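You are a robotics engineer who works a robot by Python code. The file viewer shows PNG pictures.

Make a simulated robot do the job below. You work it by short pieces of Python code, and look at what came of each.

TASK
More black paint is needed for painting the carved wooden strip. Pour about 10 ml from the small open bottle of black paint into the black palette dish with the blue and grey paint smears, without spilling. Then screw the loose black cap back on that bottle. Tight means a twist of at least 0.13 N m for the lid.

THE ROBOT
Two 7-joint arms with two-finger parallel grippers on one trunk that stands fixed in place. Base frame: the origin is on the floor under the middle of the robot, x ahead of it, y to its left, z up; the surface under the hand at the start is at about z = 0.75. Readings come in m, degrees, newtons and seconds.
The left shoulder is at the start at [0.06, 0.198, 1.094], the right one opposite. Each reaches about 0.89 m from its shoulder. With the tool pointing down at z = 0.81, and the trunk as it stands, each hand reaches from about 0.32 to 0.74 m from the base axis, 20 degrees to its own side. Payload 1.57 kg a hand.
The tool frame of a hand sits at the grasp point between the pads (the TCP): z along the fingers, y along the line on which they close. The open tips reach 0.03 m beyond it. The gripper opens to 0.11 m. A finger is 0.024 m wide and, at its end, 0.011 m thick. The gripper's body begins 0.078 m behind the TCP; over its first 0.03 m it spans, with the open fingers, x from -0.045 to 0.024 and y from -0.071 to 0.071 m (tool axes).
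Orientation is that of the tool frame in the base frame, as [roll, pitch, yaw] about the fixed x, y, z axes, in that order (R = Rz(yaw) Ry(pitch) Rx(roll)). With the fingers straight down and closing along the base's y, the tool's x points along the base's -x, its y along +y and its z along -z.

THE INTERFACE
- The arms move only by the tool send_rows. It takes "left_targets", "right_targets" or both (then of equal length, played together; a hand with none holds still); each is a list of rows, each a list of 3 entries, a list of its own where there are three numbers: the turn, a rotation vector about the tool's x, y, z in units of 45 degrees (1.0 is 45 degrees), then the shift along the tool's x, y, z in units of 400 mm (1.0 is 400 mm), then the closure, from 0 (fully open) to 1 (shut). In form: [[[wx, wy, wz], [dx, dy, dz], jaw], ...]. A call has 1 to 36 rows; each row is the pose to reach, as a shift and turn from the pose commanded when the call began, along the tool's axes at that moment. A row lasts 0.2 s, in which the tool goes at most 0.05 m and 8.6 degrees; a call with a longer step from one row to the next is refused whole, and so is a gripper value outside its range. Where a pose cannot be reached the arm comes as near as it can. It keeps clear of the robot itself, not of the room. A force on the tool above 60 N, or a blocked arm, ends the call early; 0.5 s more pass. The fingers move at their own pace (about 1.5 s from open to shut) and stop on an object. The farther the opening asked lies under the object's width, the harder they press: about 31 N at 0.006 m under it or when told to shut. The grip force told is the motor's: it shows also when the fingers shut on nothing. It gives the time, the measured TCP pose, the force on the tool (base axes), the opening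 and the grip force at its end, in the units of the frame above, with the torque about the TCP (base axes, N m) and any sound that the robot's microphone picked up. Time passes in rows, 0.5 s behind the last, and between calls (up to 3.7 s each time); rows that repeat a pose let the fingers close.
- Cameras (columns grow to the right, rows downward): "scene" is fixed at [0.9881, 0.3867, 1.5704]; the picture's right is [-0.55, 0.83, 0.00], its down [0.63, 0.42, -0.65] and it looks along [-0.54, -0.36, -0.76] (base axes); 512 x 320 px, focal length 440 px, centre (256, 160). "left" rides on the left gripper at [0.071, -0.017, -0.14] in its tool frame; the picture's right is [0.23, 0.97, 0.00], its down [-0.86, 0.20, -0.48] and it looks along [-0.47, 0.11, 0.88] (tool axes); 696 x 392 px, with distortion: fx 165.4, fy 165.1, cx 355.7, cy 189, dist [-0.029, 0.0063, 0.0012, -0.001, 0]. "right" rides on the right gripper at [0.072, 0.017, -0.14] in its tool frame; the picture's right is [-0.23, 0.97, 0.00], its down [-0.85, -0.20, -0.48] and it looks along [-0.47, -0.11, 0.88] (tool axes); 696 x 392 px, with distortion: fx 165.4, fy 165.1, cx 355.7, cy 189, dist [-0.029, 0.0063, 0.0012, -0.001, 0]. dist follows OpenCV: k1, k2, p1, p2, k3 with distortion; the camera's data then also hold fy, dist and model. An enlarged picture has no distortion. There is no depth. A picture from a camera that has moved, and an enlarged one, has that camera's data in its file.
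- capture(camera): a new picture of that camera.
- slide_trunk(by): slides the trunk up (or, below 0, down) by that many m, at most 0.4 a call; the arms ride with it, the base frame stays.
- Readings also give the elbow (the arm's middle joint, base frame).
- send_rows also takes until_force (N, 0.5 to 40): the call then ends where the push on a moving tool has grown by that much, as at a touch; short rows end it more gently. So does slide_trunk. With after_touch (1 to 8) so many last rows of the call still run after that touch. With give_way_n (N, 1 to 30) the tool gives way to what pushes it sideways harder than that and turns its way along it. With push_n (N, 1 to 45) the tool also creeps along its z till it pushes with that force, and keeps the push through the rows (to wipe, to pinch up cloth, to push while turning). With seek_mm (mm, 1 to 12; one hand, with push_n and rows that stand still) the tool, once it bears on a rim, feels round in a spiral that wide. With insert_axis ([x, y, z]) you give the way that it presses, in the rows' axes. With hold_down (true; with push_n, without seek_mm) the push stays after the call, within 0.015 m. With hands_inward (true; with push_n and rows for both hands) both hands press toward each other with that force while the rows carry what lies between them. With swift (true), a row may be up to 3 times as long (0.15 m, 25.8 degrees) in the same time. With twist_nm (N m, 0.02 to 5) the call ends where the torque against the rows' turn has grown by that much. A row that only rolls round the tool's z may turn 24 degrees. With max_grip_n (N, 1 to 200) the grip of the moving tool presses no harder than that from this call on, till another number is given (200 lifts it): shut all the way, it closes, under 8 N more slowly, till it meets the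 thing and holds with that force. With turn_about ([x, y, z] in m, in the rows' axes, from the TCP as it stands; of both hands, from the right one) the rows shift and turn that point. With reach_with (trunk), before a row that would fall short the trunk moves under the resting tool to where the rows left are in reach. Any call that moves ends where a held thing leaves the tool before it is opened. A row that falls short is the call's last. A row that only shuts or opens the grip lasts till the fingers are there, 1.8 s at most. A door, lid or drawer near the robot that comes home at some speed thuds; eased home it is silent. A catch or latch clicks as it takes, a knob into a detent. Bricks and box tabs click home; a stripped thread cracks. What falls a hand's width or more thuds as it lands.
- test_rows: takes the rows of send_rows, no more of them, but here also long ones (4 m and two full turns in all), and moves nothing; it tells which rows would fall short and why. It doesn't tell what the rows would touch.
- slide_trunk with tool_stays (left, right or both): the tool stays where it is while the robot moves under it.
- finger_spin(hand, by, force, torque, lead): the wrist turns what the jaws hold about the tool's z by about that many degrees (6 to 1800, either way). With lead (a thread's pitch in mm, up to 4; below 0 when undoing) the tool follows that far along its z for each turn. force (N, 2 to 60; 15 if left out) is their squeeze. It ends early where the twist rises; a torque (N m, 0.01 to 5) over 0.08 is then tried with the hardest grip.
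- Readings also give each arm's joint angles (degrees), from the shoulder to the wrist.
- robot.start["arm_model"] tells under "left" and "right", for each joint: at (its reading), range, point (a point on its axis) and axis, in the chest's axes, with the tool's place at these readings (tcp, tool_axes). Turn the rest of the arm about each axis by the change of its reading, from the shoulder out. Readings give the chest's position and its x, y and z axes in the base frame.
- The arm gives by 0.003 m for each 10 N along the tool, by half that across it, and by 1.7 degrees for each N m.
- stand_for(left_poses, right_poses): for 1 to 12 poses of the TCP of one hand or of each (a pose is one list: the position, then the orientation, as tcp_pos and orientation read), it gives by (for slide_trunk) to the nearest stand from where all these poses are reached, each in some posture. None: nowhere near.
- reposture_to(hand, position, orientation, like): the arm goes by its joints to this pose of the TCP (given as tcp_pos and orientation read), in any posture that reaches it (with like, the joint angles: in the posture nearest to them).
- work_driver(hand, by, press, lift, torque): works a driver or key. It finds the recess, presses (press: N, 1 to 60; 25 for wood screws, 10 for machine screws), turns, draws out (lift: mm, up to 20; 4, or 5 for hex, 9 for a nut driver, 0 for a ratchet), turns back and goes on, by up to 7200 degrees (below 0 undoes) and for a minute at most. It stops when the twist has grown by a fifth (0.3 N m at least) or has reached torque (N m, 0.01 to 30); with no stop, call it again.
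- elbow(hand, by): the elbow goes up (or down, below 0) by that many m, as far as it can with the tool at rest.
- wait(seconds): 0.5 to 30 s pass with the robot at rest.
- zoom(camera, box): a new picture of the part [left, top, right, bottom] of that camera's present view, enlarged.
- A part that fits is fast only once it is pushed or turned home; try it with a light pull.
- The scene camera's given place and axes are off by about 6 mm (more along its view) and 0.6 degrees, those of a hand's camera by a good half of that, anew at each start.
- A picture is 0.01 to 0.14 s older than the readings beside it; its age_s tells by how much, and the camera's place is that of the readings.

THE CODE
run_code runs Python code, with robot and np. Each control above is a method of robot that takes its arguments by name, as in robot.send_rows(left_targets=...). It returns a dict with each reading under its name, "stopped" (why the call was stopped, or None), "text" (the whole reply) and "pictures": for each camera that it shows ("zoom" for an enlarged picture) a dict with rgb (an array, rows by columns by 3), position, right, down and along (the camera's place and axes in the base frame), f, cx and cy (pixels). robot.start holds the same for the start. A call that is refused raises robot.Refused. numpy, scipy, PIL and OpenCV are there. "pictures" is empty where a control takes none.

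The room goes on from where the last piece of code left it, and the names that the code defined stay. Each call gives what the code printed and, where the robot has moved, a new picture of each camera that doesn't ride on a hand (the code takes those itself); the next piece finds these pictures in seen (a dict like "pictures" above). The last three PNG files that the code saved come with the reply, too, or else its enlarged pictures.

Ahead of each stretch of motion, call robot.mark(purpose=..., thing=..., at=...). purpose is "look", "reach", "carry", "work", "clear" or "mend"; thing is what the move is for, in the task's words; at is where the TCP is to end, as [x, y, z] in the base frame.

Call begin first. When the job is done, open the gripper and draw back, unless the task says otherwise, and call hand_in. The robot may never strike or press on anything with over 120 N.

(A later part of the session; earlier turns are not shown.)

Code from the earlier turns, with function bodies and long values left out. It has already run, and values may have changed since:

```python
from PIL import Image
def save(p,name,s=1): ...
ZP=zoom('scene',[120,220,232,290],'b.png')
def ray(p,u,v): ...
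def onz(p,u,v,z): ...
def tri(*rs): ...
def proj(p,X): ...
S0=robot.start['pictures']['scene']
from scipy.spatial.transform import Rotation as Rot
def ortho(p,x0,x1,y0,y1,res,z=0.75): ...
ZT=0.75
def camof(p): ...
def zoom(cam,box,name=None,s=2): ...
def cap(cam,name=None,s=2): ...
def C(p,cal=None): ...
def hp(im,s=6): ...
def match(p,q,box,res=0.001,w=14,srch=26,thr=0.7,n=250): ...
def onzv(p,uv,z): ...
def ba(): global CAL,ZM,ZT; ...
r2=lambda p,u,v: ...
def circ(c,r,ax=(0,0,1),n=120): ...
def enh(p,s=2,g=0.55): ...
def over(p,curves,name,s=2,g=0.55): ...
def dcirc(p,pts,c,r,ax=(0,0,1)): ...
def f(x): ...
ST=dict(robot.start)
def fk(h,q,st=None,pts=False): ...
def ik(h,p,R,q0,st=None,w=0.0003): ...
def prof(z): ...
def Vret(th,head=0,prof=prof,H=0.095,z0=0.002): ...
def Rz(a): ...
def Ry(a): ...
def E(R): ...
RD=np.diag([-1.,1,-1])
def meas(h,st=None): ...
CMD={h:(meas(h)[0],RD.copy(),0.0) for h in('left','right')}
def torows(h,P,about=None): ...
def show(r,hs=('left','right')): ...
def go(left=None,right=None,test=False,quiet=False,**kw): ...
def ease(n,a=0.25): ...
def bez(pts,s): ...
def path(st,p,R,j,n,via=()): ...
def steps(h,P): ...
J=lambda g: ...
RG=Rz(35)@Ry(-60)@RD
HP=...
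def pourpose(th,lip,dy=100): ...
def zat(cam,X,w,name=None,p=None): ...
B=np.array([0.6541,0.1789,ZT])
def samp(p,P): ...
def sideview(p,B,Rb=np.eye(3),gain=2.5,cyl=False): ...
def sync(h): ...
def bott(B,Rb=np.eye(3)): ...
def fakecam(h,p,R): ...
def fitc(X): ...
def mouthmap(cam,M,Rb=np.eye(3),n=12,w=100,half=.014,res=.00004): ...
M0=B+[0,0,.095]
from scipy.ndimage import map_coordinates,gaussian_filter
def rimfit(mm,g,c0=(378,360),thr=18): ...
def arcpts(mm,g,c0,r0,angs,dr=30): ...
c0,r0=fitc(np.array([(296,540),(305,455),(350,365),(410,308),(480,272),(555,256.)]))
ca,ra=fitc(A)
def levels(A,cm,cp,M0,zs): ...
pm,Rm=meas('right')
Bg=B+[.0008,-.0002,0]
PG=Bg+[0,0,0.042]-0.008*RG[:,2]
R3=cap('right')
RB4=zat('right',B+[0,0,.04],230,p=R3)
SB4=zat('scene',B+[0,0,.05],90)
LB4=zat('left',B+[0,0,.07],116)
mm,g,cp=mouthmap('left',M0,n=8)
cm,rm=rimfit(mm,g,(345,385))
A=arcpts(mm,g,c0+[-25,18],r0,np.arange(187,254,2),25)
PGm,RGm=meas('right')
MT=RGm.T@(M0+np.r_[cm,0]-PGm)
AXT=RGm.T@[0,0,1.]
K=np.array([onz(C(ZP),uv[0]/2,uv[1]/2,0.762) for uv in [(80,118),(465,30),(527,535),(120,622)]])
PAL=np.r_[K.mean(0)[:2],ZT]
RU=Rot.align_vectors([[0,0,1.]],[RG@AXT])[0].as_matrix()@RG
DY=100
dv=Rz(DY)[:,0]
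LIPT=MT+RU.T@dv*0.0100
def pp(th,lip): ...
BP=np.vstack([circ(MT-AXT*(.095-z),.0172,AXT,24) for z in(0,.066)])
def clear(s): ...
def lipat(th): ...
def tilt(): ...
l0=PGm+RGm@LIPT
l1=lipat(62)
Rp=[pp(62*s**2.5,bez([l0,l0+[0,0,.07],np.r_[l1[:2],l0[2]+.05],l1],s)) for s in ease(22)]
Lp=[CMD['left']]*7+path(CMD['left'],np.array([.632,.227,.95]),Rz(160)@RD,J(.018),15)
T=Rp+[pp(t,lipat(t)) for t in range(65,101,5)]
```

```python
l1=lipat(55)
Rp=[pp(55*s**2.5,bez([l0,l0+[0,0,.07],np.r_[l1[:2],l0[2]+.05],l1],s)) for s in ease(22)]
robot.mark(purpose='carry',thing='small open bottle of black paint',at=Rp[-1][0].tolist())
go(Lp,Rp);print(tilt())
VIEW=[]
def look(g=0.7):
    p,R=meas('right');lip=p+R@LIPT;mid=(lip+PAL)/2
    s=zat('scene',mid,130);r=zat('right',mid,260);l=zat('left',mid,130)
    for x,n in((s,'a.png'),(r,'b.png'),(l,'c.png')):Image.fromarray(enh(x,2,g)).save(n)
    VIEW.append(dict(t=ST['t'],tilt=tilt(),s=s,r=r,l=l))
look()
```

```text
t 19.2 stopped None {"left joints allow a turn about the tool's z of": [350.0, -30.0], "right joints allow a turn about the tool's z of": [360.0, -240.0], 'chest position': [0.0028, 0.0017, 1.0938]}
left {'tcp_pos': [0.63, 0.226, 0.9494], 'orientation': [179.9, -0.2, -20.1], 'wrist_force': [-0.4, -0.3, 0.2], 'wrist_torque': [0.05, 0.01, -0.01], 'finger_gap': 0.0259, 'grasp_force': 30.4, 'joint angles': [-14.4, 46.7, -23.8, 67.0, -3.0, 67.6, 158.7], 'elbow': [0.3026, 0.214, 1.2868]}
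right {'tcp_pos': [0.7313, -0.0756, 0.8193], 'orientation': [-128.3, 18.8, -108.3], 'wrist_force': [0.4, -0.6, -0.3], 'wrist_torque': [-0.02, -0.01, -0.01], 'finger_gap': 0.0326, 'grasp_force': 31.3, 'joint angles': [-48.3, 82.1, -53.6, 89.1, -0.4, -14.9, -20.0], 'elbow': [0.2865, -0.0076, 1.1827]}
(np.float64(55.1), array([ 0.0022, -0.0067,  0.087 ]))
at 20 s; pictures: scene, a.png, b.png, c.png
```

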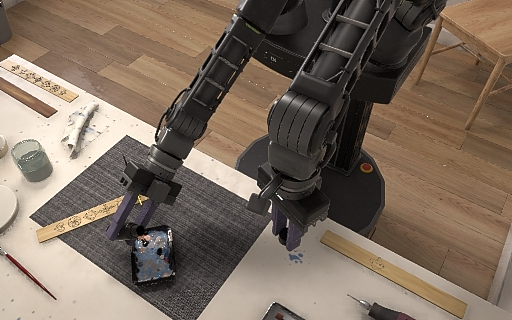

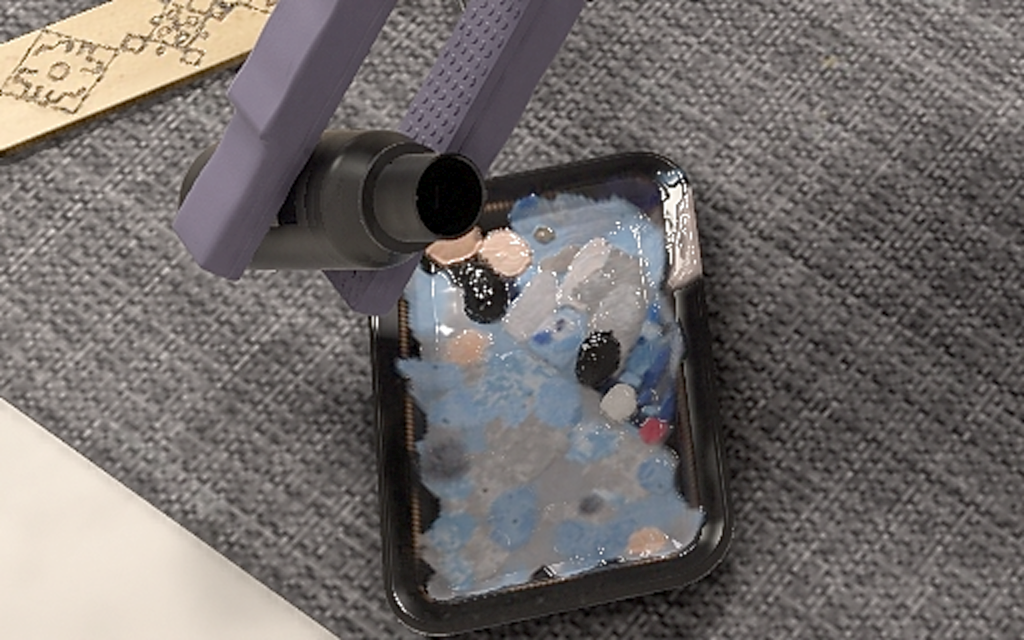

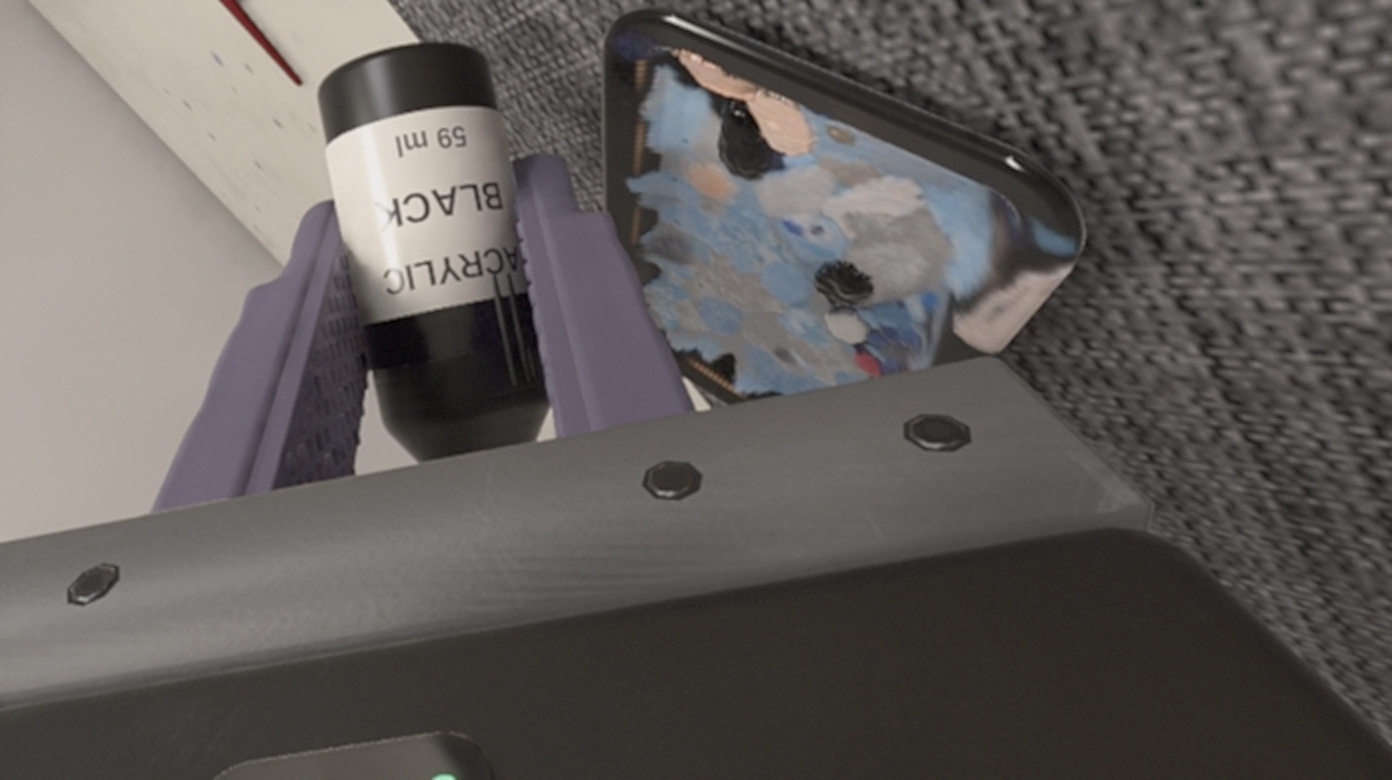

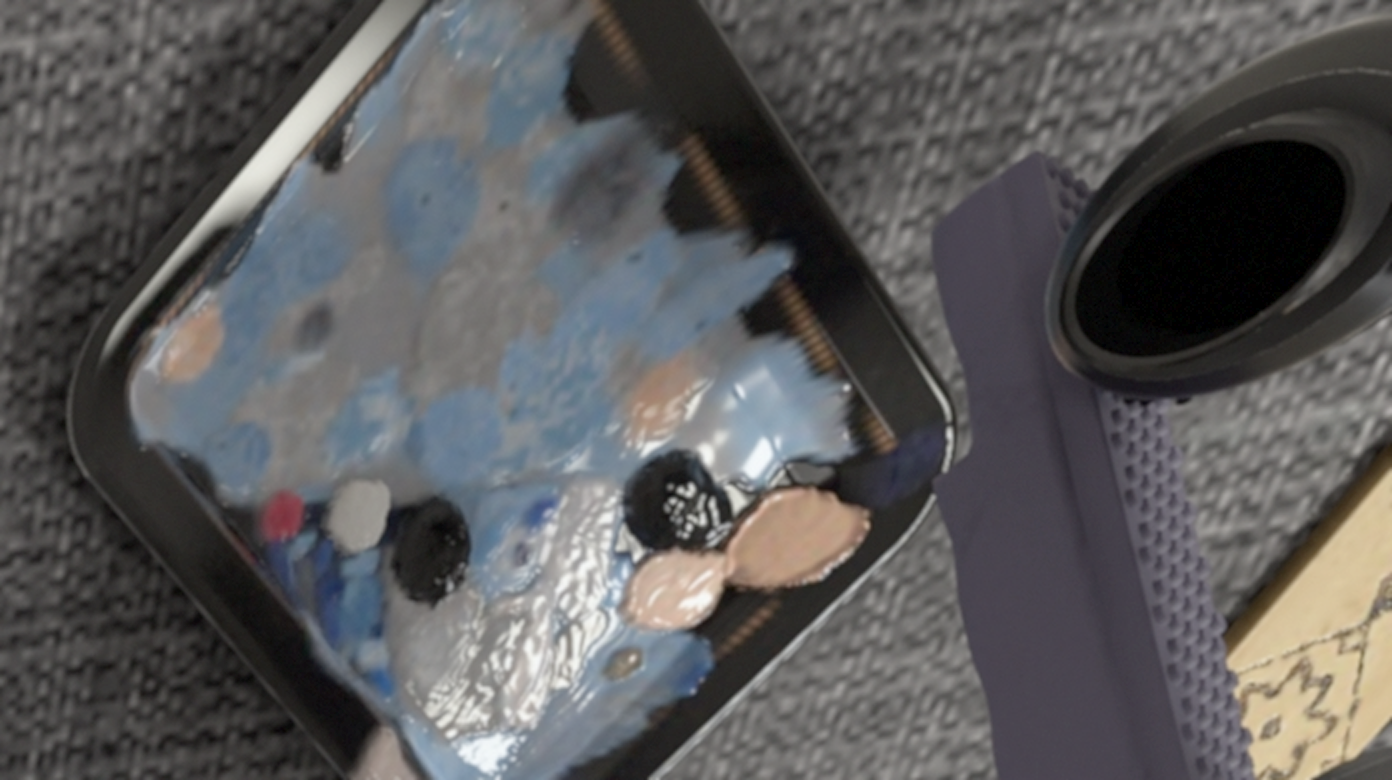

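```python
def bframe():
    p,R=meas('right');ax=R@AXT;ax/=np.linalg.norm(ax);a=np.cross([0,0,1.],ax);a/=np.linalg.norm(a);dn=np.cross(a,ax)
    return p+R@MT,np.c_[a,dn,ax]
def mouths(name='d.png',n=8):
    M,F=bframe();a=mouthmap('scene',M,F,n=n,w=40,res=.00007);b=mouthmap('left',M,F,n=n,w=80,res=.00007)
    Image.fromarray(np.vstack([np.hstack([np.clip(m[0]*k,0,255) for m in(a,b)]) for k in(3,20)]).astype('uint8')).save(name)
    return M,F,a,b
MO=[mouths()];print(MO[0][:2])
```

```text
(array([ 0.7312, -0.0327,  0.8441]), array([[-0.9851, -0.0983, -0.1409],
       [-0.1719,  0.5636,  0.8079],
       [ 0.    , -0.8202,  0.5721]]))
at 24 s; pictures: d.png
```

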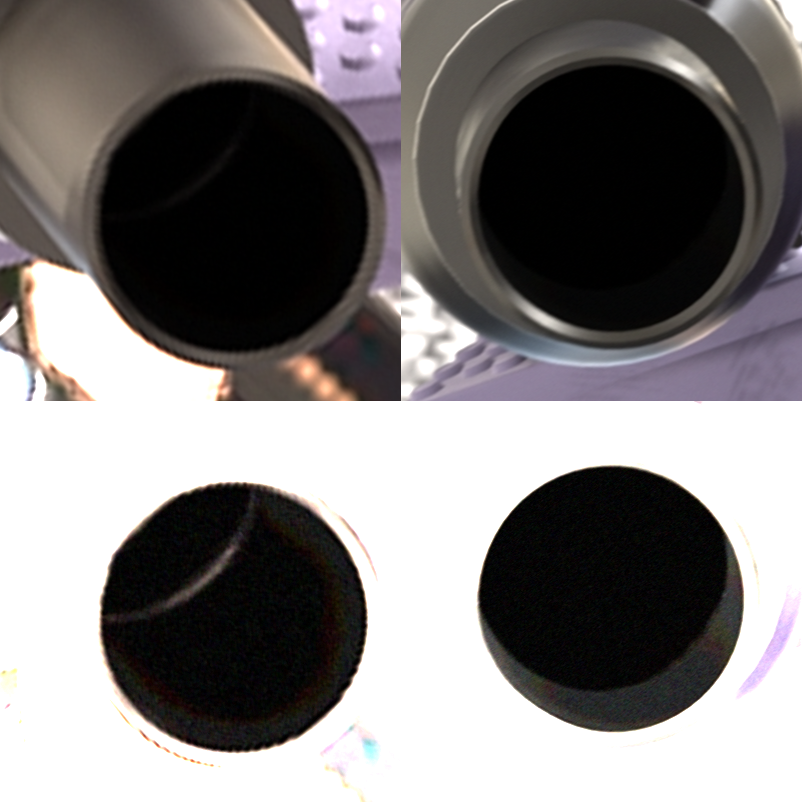

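```python
TH=55
def tiltto(t1,n,quiet=True):
    global TH
    P=[pp(TH+(t1-TH)*s,lipat(TH+(t1-TH)*s)) for s in (ease(n) if n>3 else np.arange(1,n+1)/n)]
    r=go(right=P,quiet=quiet);TH=t1;return r
robot.mark(purpose='work',thing='pour black paint into the black palette dish',at=pp(85,lipat(85))[0].tolist())
r=tiltto(68,8,False);print(tilt());look();MO.append(mouths())
```

```text
t 26.1 stopped None {"right joints allow a turn about the tool's z of": [360.0, -240.0], 'chest position': [0.0027, 0.002, 1.0939]}
right {'tcp_pos': [0.7316, -0.0777, 0.8127], 'orientation': [-122.1, 7.7, -106.9], 'wrist_force': [0.0, -0.2, -0.2], 'wrist_torque': [-0.03, 0.02, 0.01], 'finger_gap': 0.0326, 'grasp_force': 31.0, 'joint angles': [-56.0, 95.9, -63.8, 86.5, 7.9, -9.3, -20.3], 'elbow': [0.2604, 0.039, 1.1309]}
(np.float64(67.73), array([ 0.0021, -0.0063,  0.0696]))
at 29 s; pictures: scene, b.png, c.png, d.png
```

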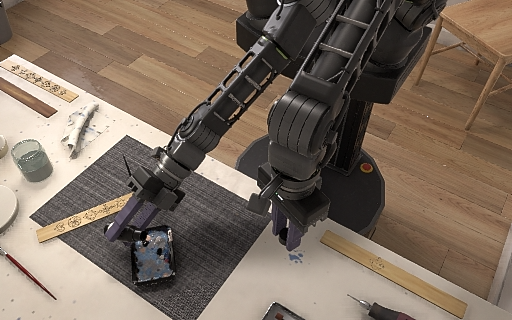

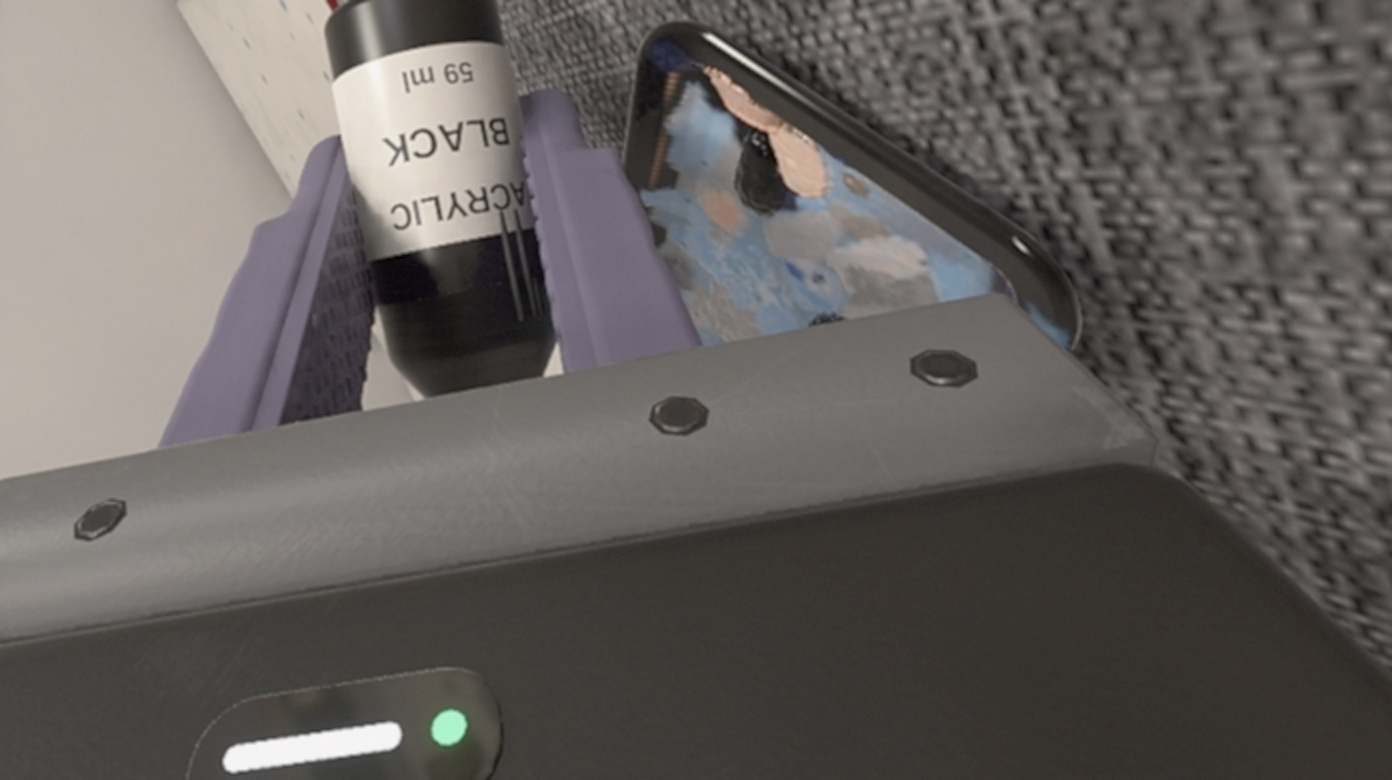

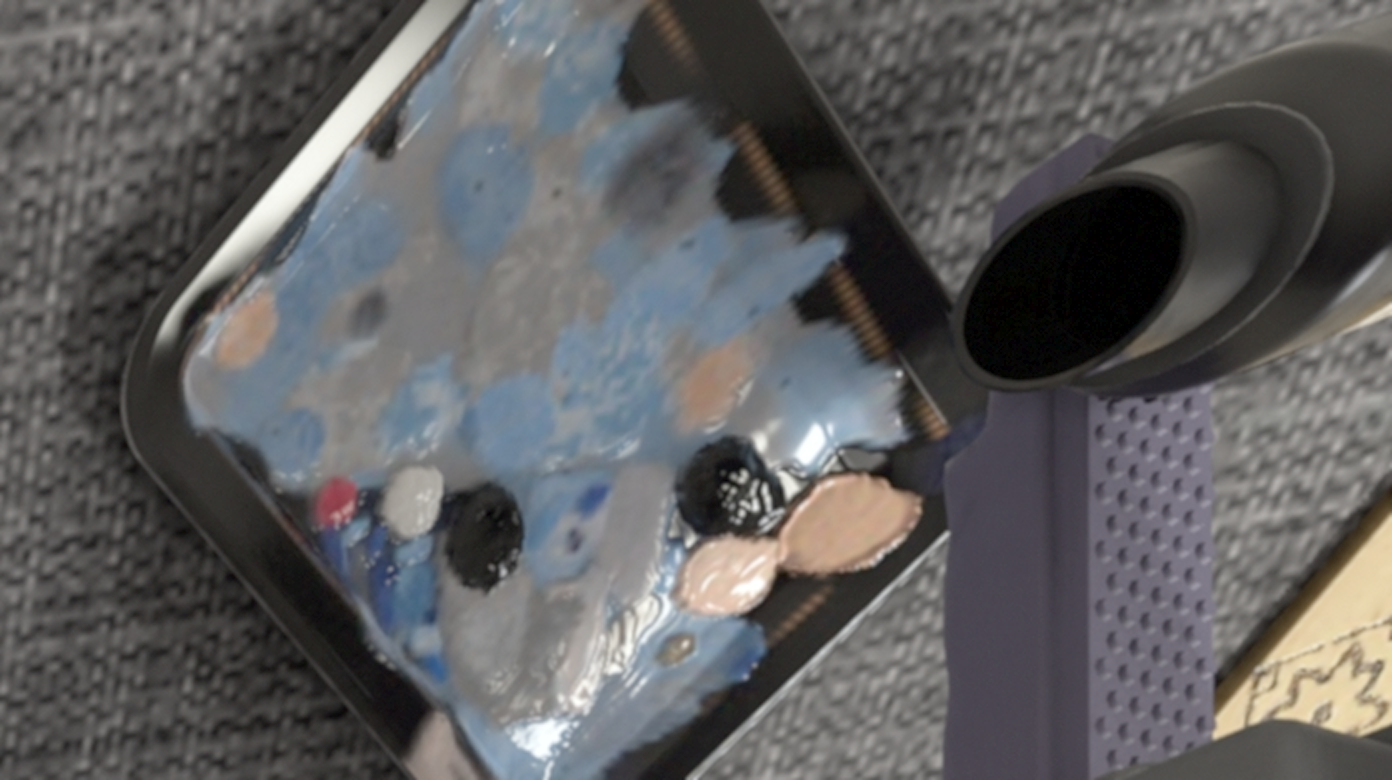

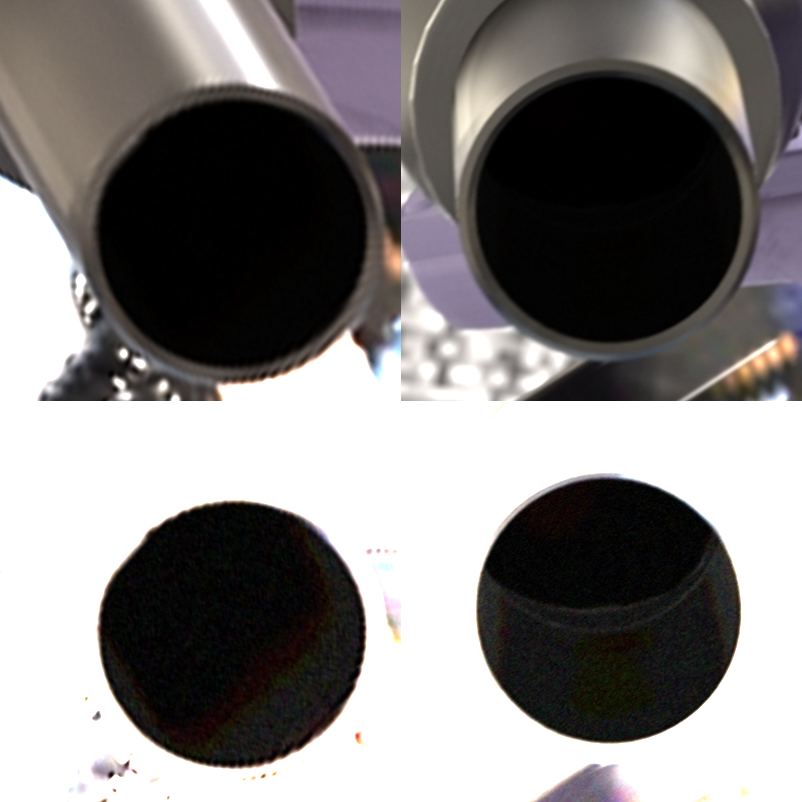

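```python
r=robot.wait(seconds=8);ST.update(r);print(r['text']);W0=r
MO.append(mouths())
M,F,a,b=MO[-1];print(F.T@(b[2]-M),F.T@(a[2]-M))
```

```text
t: 40.3
left_tcp_pos: [0.63, 0.2261, 0.9494]
left_orientation: [179.9, -0.2, -20.1]
left_wrist_force: [-0.5, -0.2, 1.0]
left_mean force: [0.09, 0.12, -0.06]
left_wrist_torque: [0.01, 0.0, 0.02]
left_finger_gap: 0.0259
left_grasp_force: 30.3
left_joint angles: [-14.4, 46.7, -23.8, 67.0, -3.0, 67.6, 158.7]
left_elbow: [0.3036, 0.2179, 1.2853]
right_tcp_pos: [0.7314, -0.0779, 0.8124]
right_orientation: [-122.1, 7.3, -107.0]
right_wrist_force: [-0.4, -0.5, -0.2]
right_mean force: [-0.08, 0.08, -0.48]
right_wrist_torque: [0.0, 0.02, 0.01]
right_finger_gap: 0.0326
right_grasp_force: 30.5
right_joint angles: [-56.0, 96.0, -63.9, 86.5, 7.8, -9.2, -20.3]
right_elbow: [0.2604, 0.039, 1.1309]
trunk travel left (down, up): [-0.542, 0.048]
chest position: [0.0027, 0.0019, 1.0938]
chest axes: [[1.0, 0.0, -0.0025], [0.0, 1.0, -0.0008], [0.0025, 0.0008, 1.0]]
[-0.0179 -0.1452  0.3289] [-0.3252 -0.5523  0.6243]
at 41 s; pictures: scene, d.png
```

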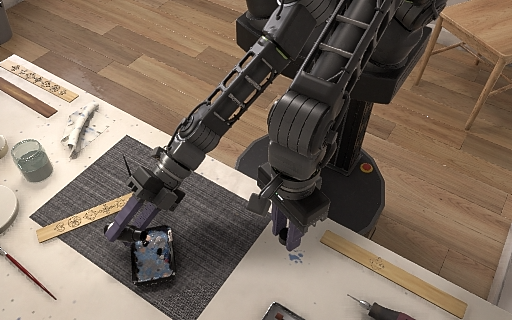

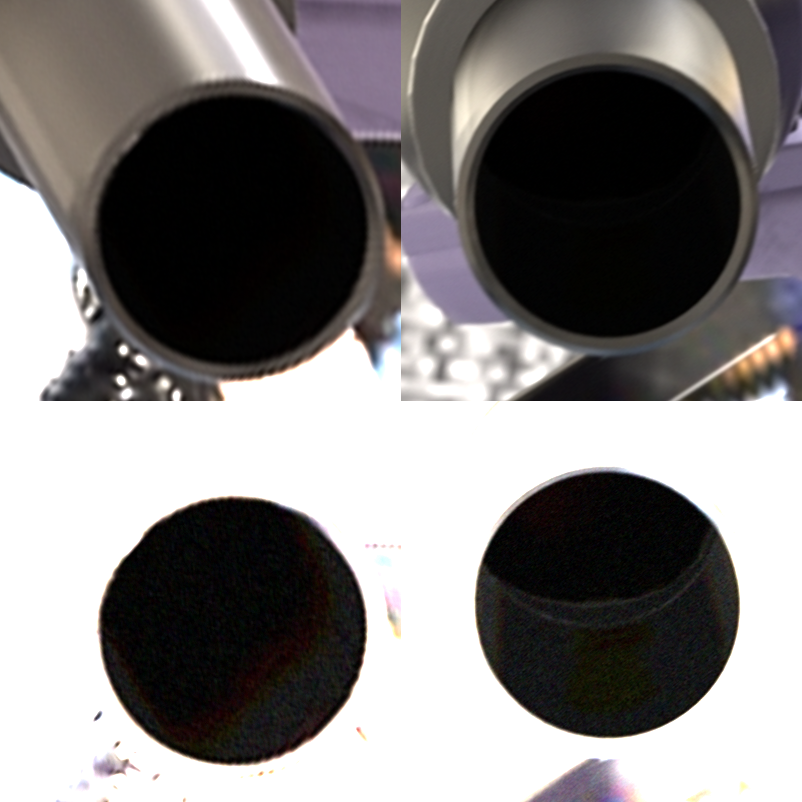

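```python
def look2(n=8):
    p,R=meas('right');lip=p+R@LIPT;mid=(lip+2*PAL)/3
    s=zat('scene',mid,130,p=S0);l=zat('left',mid,150)
    for x,nm in((s,'a.png'),(l,'c.png')):Image.fromarray(enh(x,2,.7)).save(nm)
    VIEW.append(dict(t=ST['t'],tilt=tilt(),s=s,l=l));print(ST['t'],tilt(),ST['right_joint angles'],ST['right_elbow'])
    if n:
        MO.append(mouths(n=n));M,F,a,b=MO[-1];print(F.T@(b[2]-M))
r=tiltto(72,5);look2()
```

```text
46.4 (np.float64(71.84), array([ 0.0012, -0.008 ,  0.0642])) [-57.7, 100.4, -66.7, 85.4, 9.7, -7.1, -19.9] [0.2452, 0.0489, 1.1118]
[-0.0192 -0.1703  0.3207]
at 49 s; pictures: scene, a.png, c.png, d.png
```

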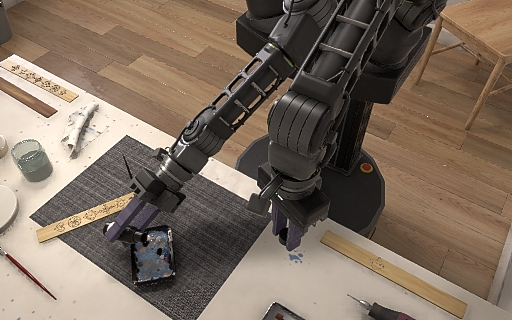

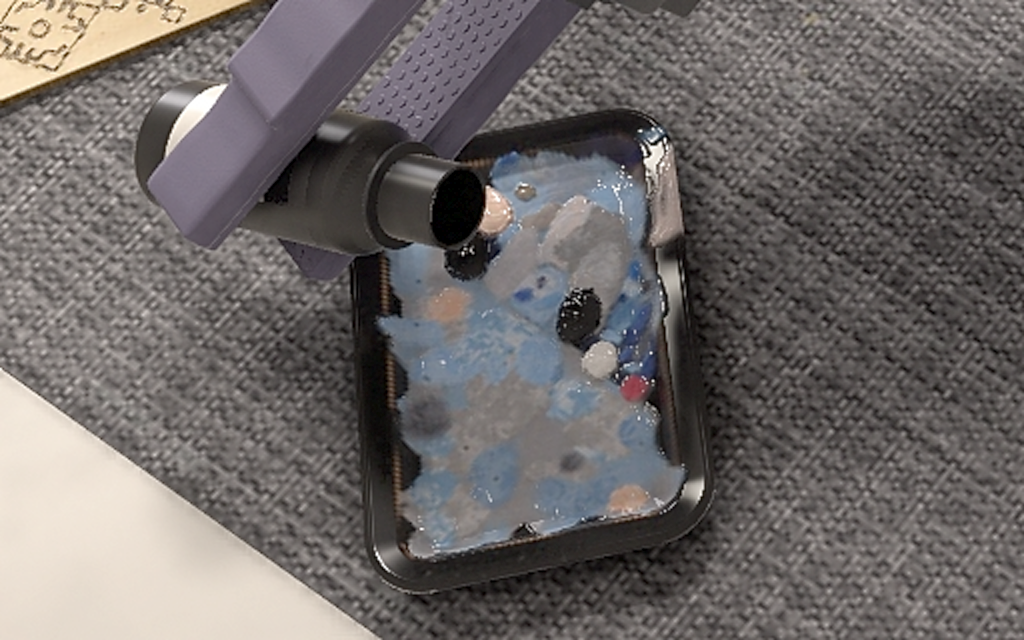

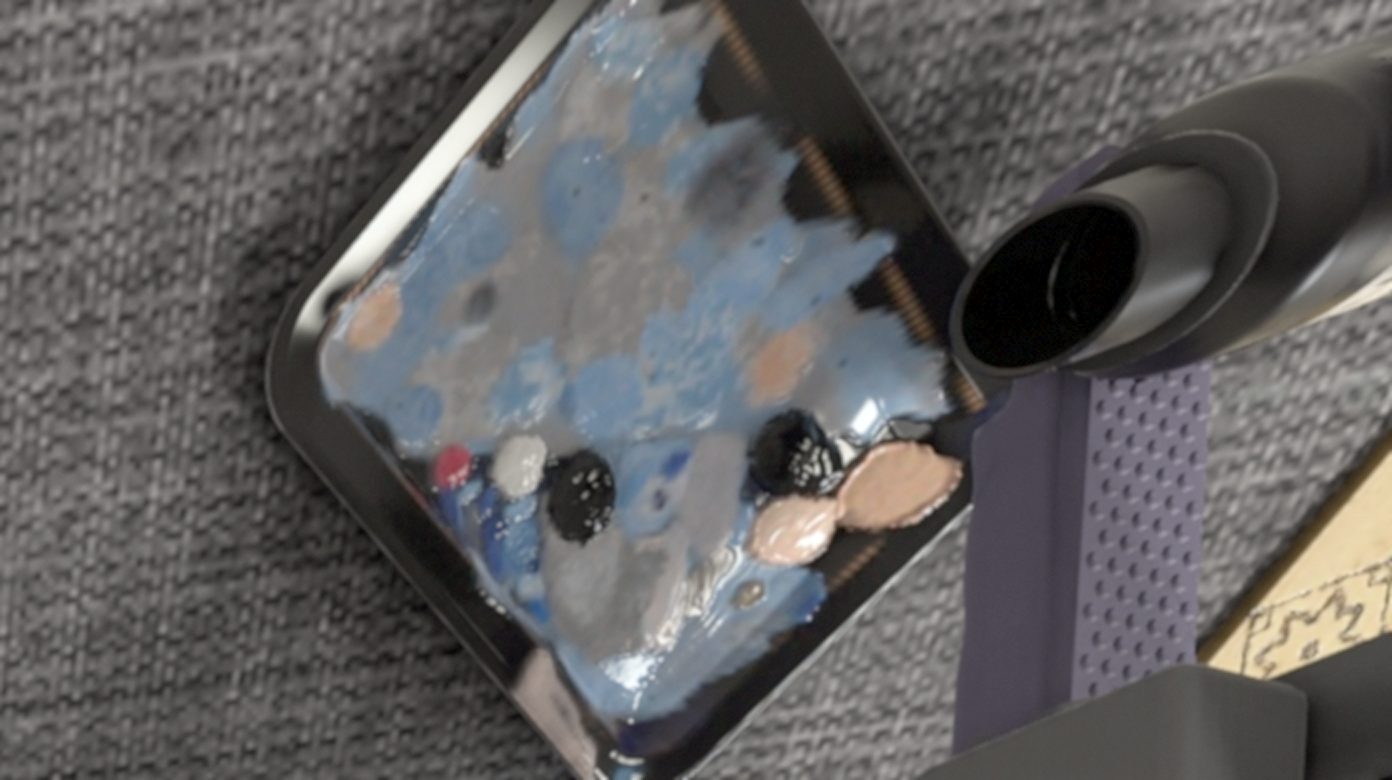

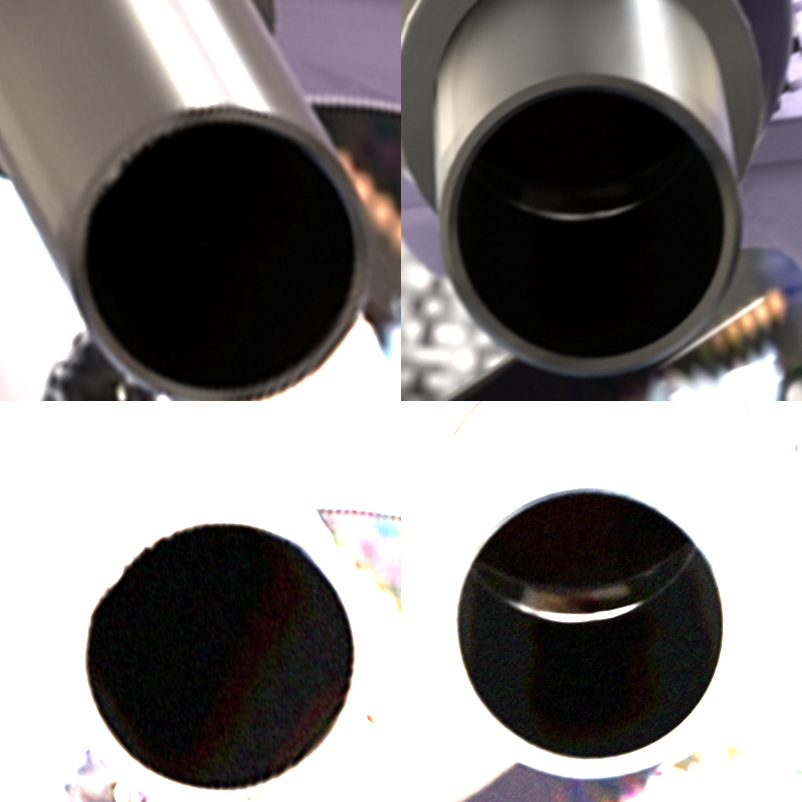

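```python
def mk(r):return lambda z:np.interp(z,[0,.0655,.077,.095],[r,r,.0094,.0094])
for th in range(70,92,2):print(th,[round(Vret(th,0,mk(r),z0=.003),1) for r in(.0135,.0145,.016)],[round(Vret(th,-.018*np.cos(np.radians(th)),mk(r),z0=.003),1) for r in(.0135,.0145,.016)])
r=tiltto(75,4);look2()
```

```text
70 [np.float64(35.1), np.float64(40.0), np.float64(47.6)] [np.float64(26.9), np.float64(30.7), np.float64(36.9)]
72 [np.float64(33.4), np.float64(38.0), np.float64(45.2)] [np.float64(25.1), np.float64(28.6), np.float64(34.3)]
74 [np.float64(31.3), np.float64(35.5), np.float64(42.1)] [np.float64(22.9), np.float64(26.1), np.float64(31.4)]
76 [np.float64(28.5), np.float64(32.3), np.float64(38.3)] [np.float64(20.4), np.float64(23.5), np.float64(28.4)]
78 [np.float64(25.1), np.float64(28.5), np.float64(34.0)] [np.float64(17.9), np.float64(20.7), np.float64(25.4)]
80 [np.float64(21.4), np.float64(24.5), np.float64(29.5)] [np.float64(15.3), np.float64(17.9), np.float64(22.3)]
82 [np.float64(17.5), np.float64(20.3), np.float64(24.9)] [np.float64(12.7), np.float64(15.2), np.float64(19.2)]
84 [np.float64(13.7), np.float64(16.2), np.float64(20.4)] [np.float64(10.2), np.float64(12.5), np.float64(16.2)]
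86 [np.float64(10.1), np.float64(12.3), np.float64(16.0)] [np.float64(7.9), np.float64(9.9), np.float64(13.3)]
88 [np.float64(6.7), np.float64(8.6), np.float64(11.8)] [np.float64(5.7), np.float64(7.5), np.float64(10.6)]
90 [np.float64(3.7), np.float64(5.2), np.float64(8.0)] [np.float64(3.7), np.float64(5.2), np.float64(8.0)]
53.2 (np.float64(74.7), array([ 0.0013, -0.0081,  0.0612])) [-58.9, 103.6, -68.9, 84.7, 10.8, -5.6, -19.5] [0.2441, 0.054, 1.0939]
[-0.0195 -0.1891  0.3123]
at 55 s; pictures: scene, a.png, c.png, d.png
```

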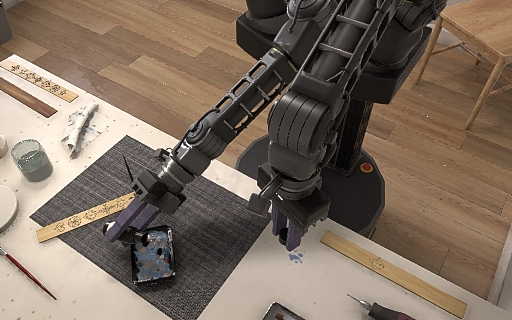

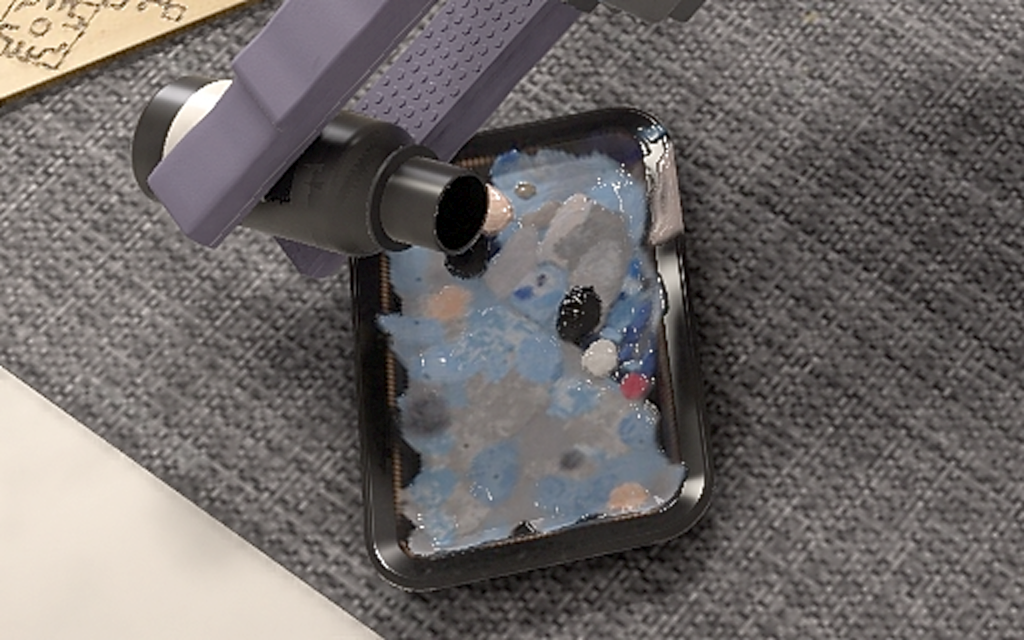

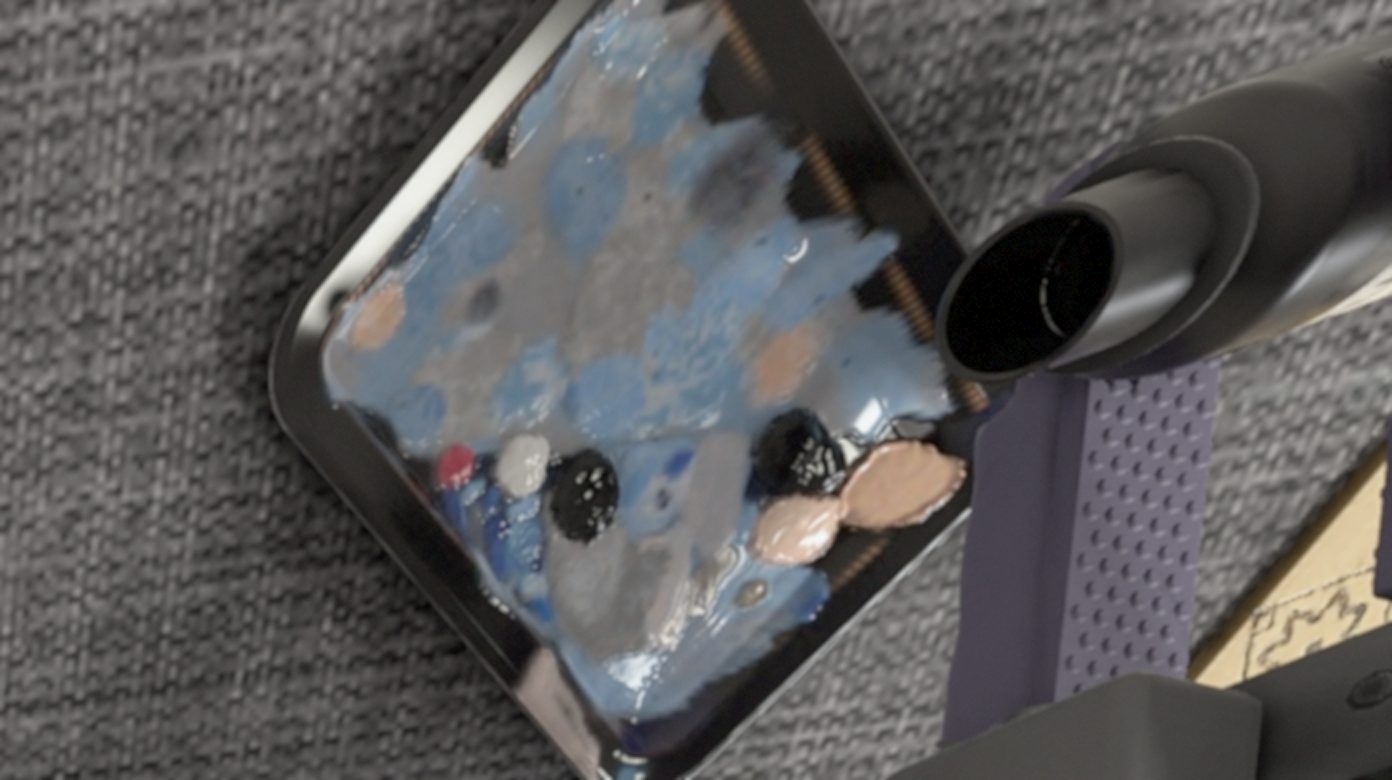

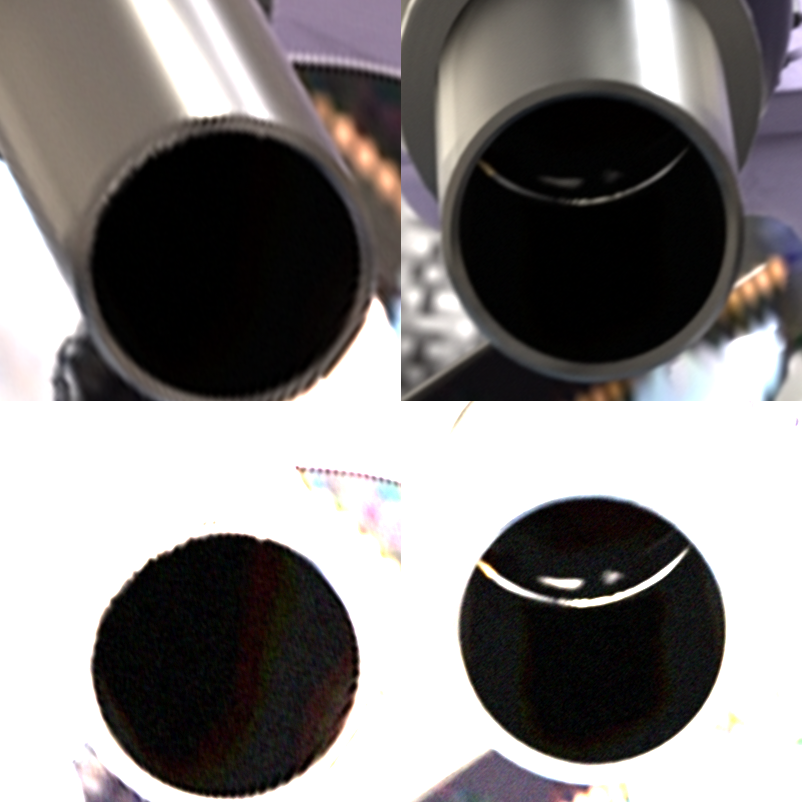

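```python
r=tiltto(78.5,5);look2()
```

```text
60.4 (np.float64(78.41), array([ 0.0019, -0.0075,  0.0561])) [-60.3, 107.6, -71.5, 83.6, 12.0, -3.0, -19.0] [0.2345, 0.0569, 1.0759]
[-0.0186 -0.2139  0.2994]
at 62 s; pictures: scene, a.png, c.png, d.png
```

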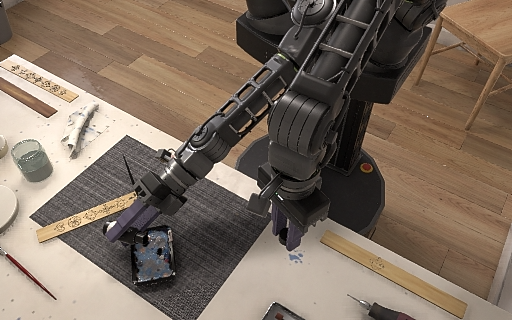

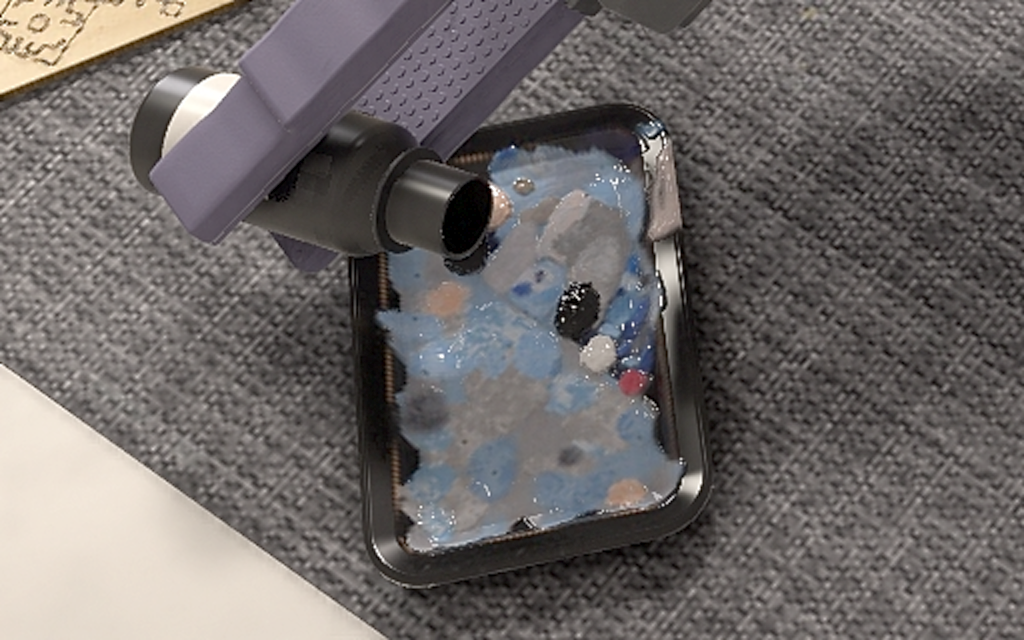

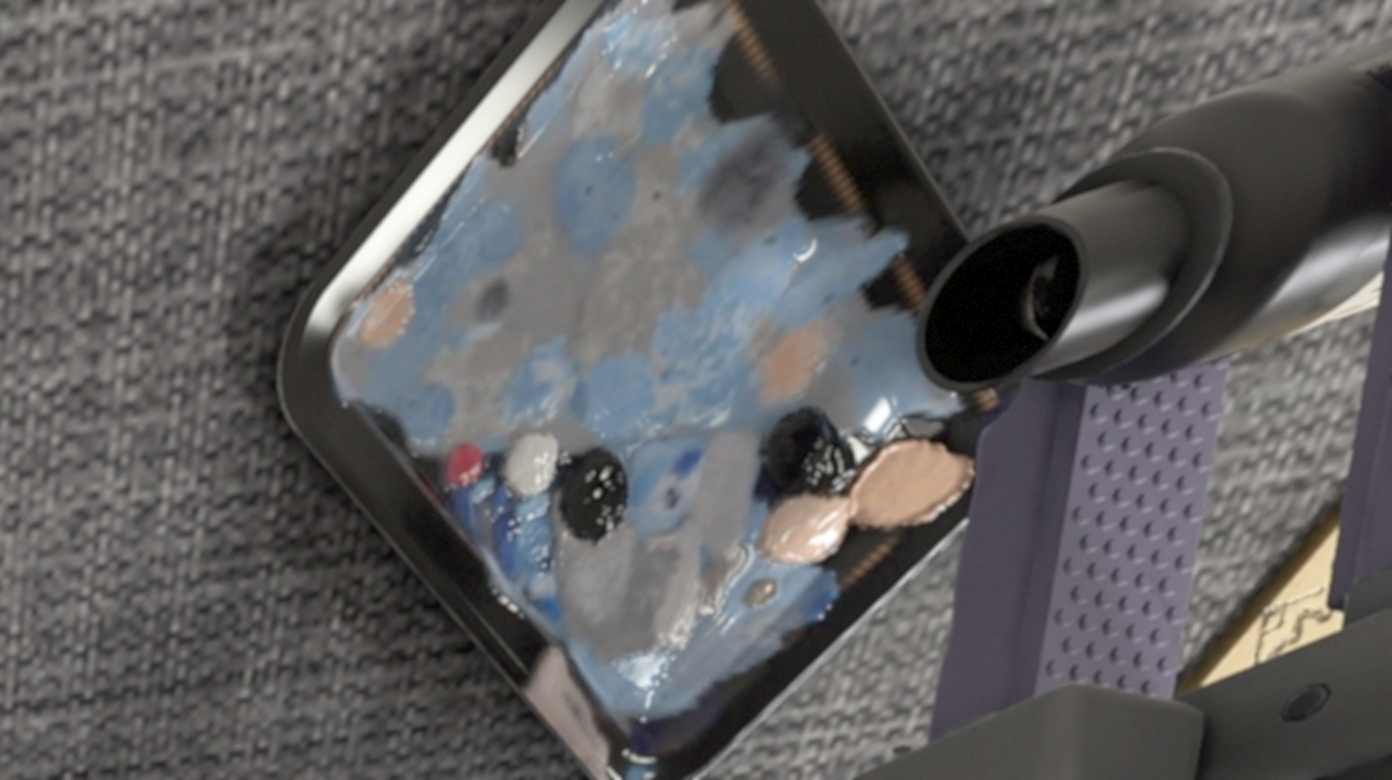

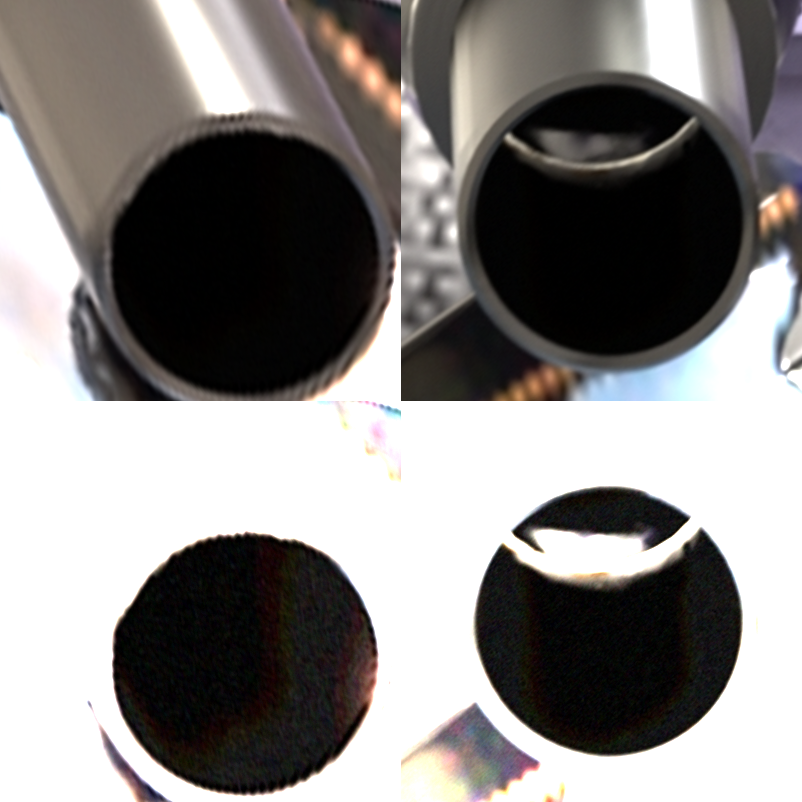

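```python
r=tiltto(81,4);look2()
```

```text
67.2 (np.float64(80.82), array([ 0.0028, -0.0061,  0.0538])) [-61.2, 110.4, -73.4, 82.8, 12.8, -1.4, -18.4] [0.2289, 0.0599, 1.0667]
[-0.0185 -0.2288  0.2888]
at 69 s; pictures: scene, a.png, c.png, d.png
```

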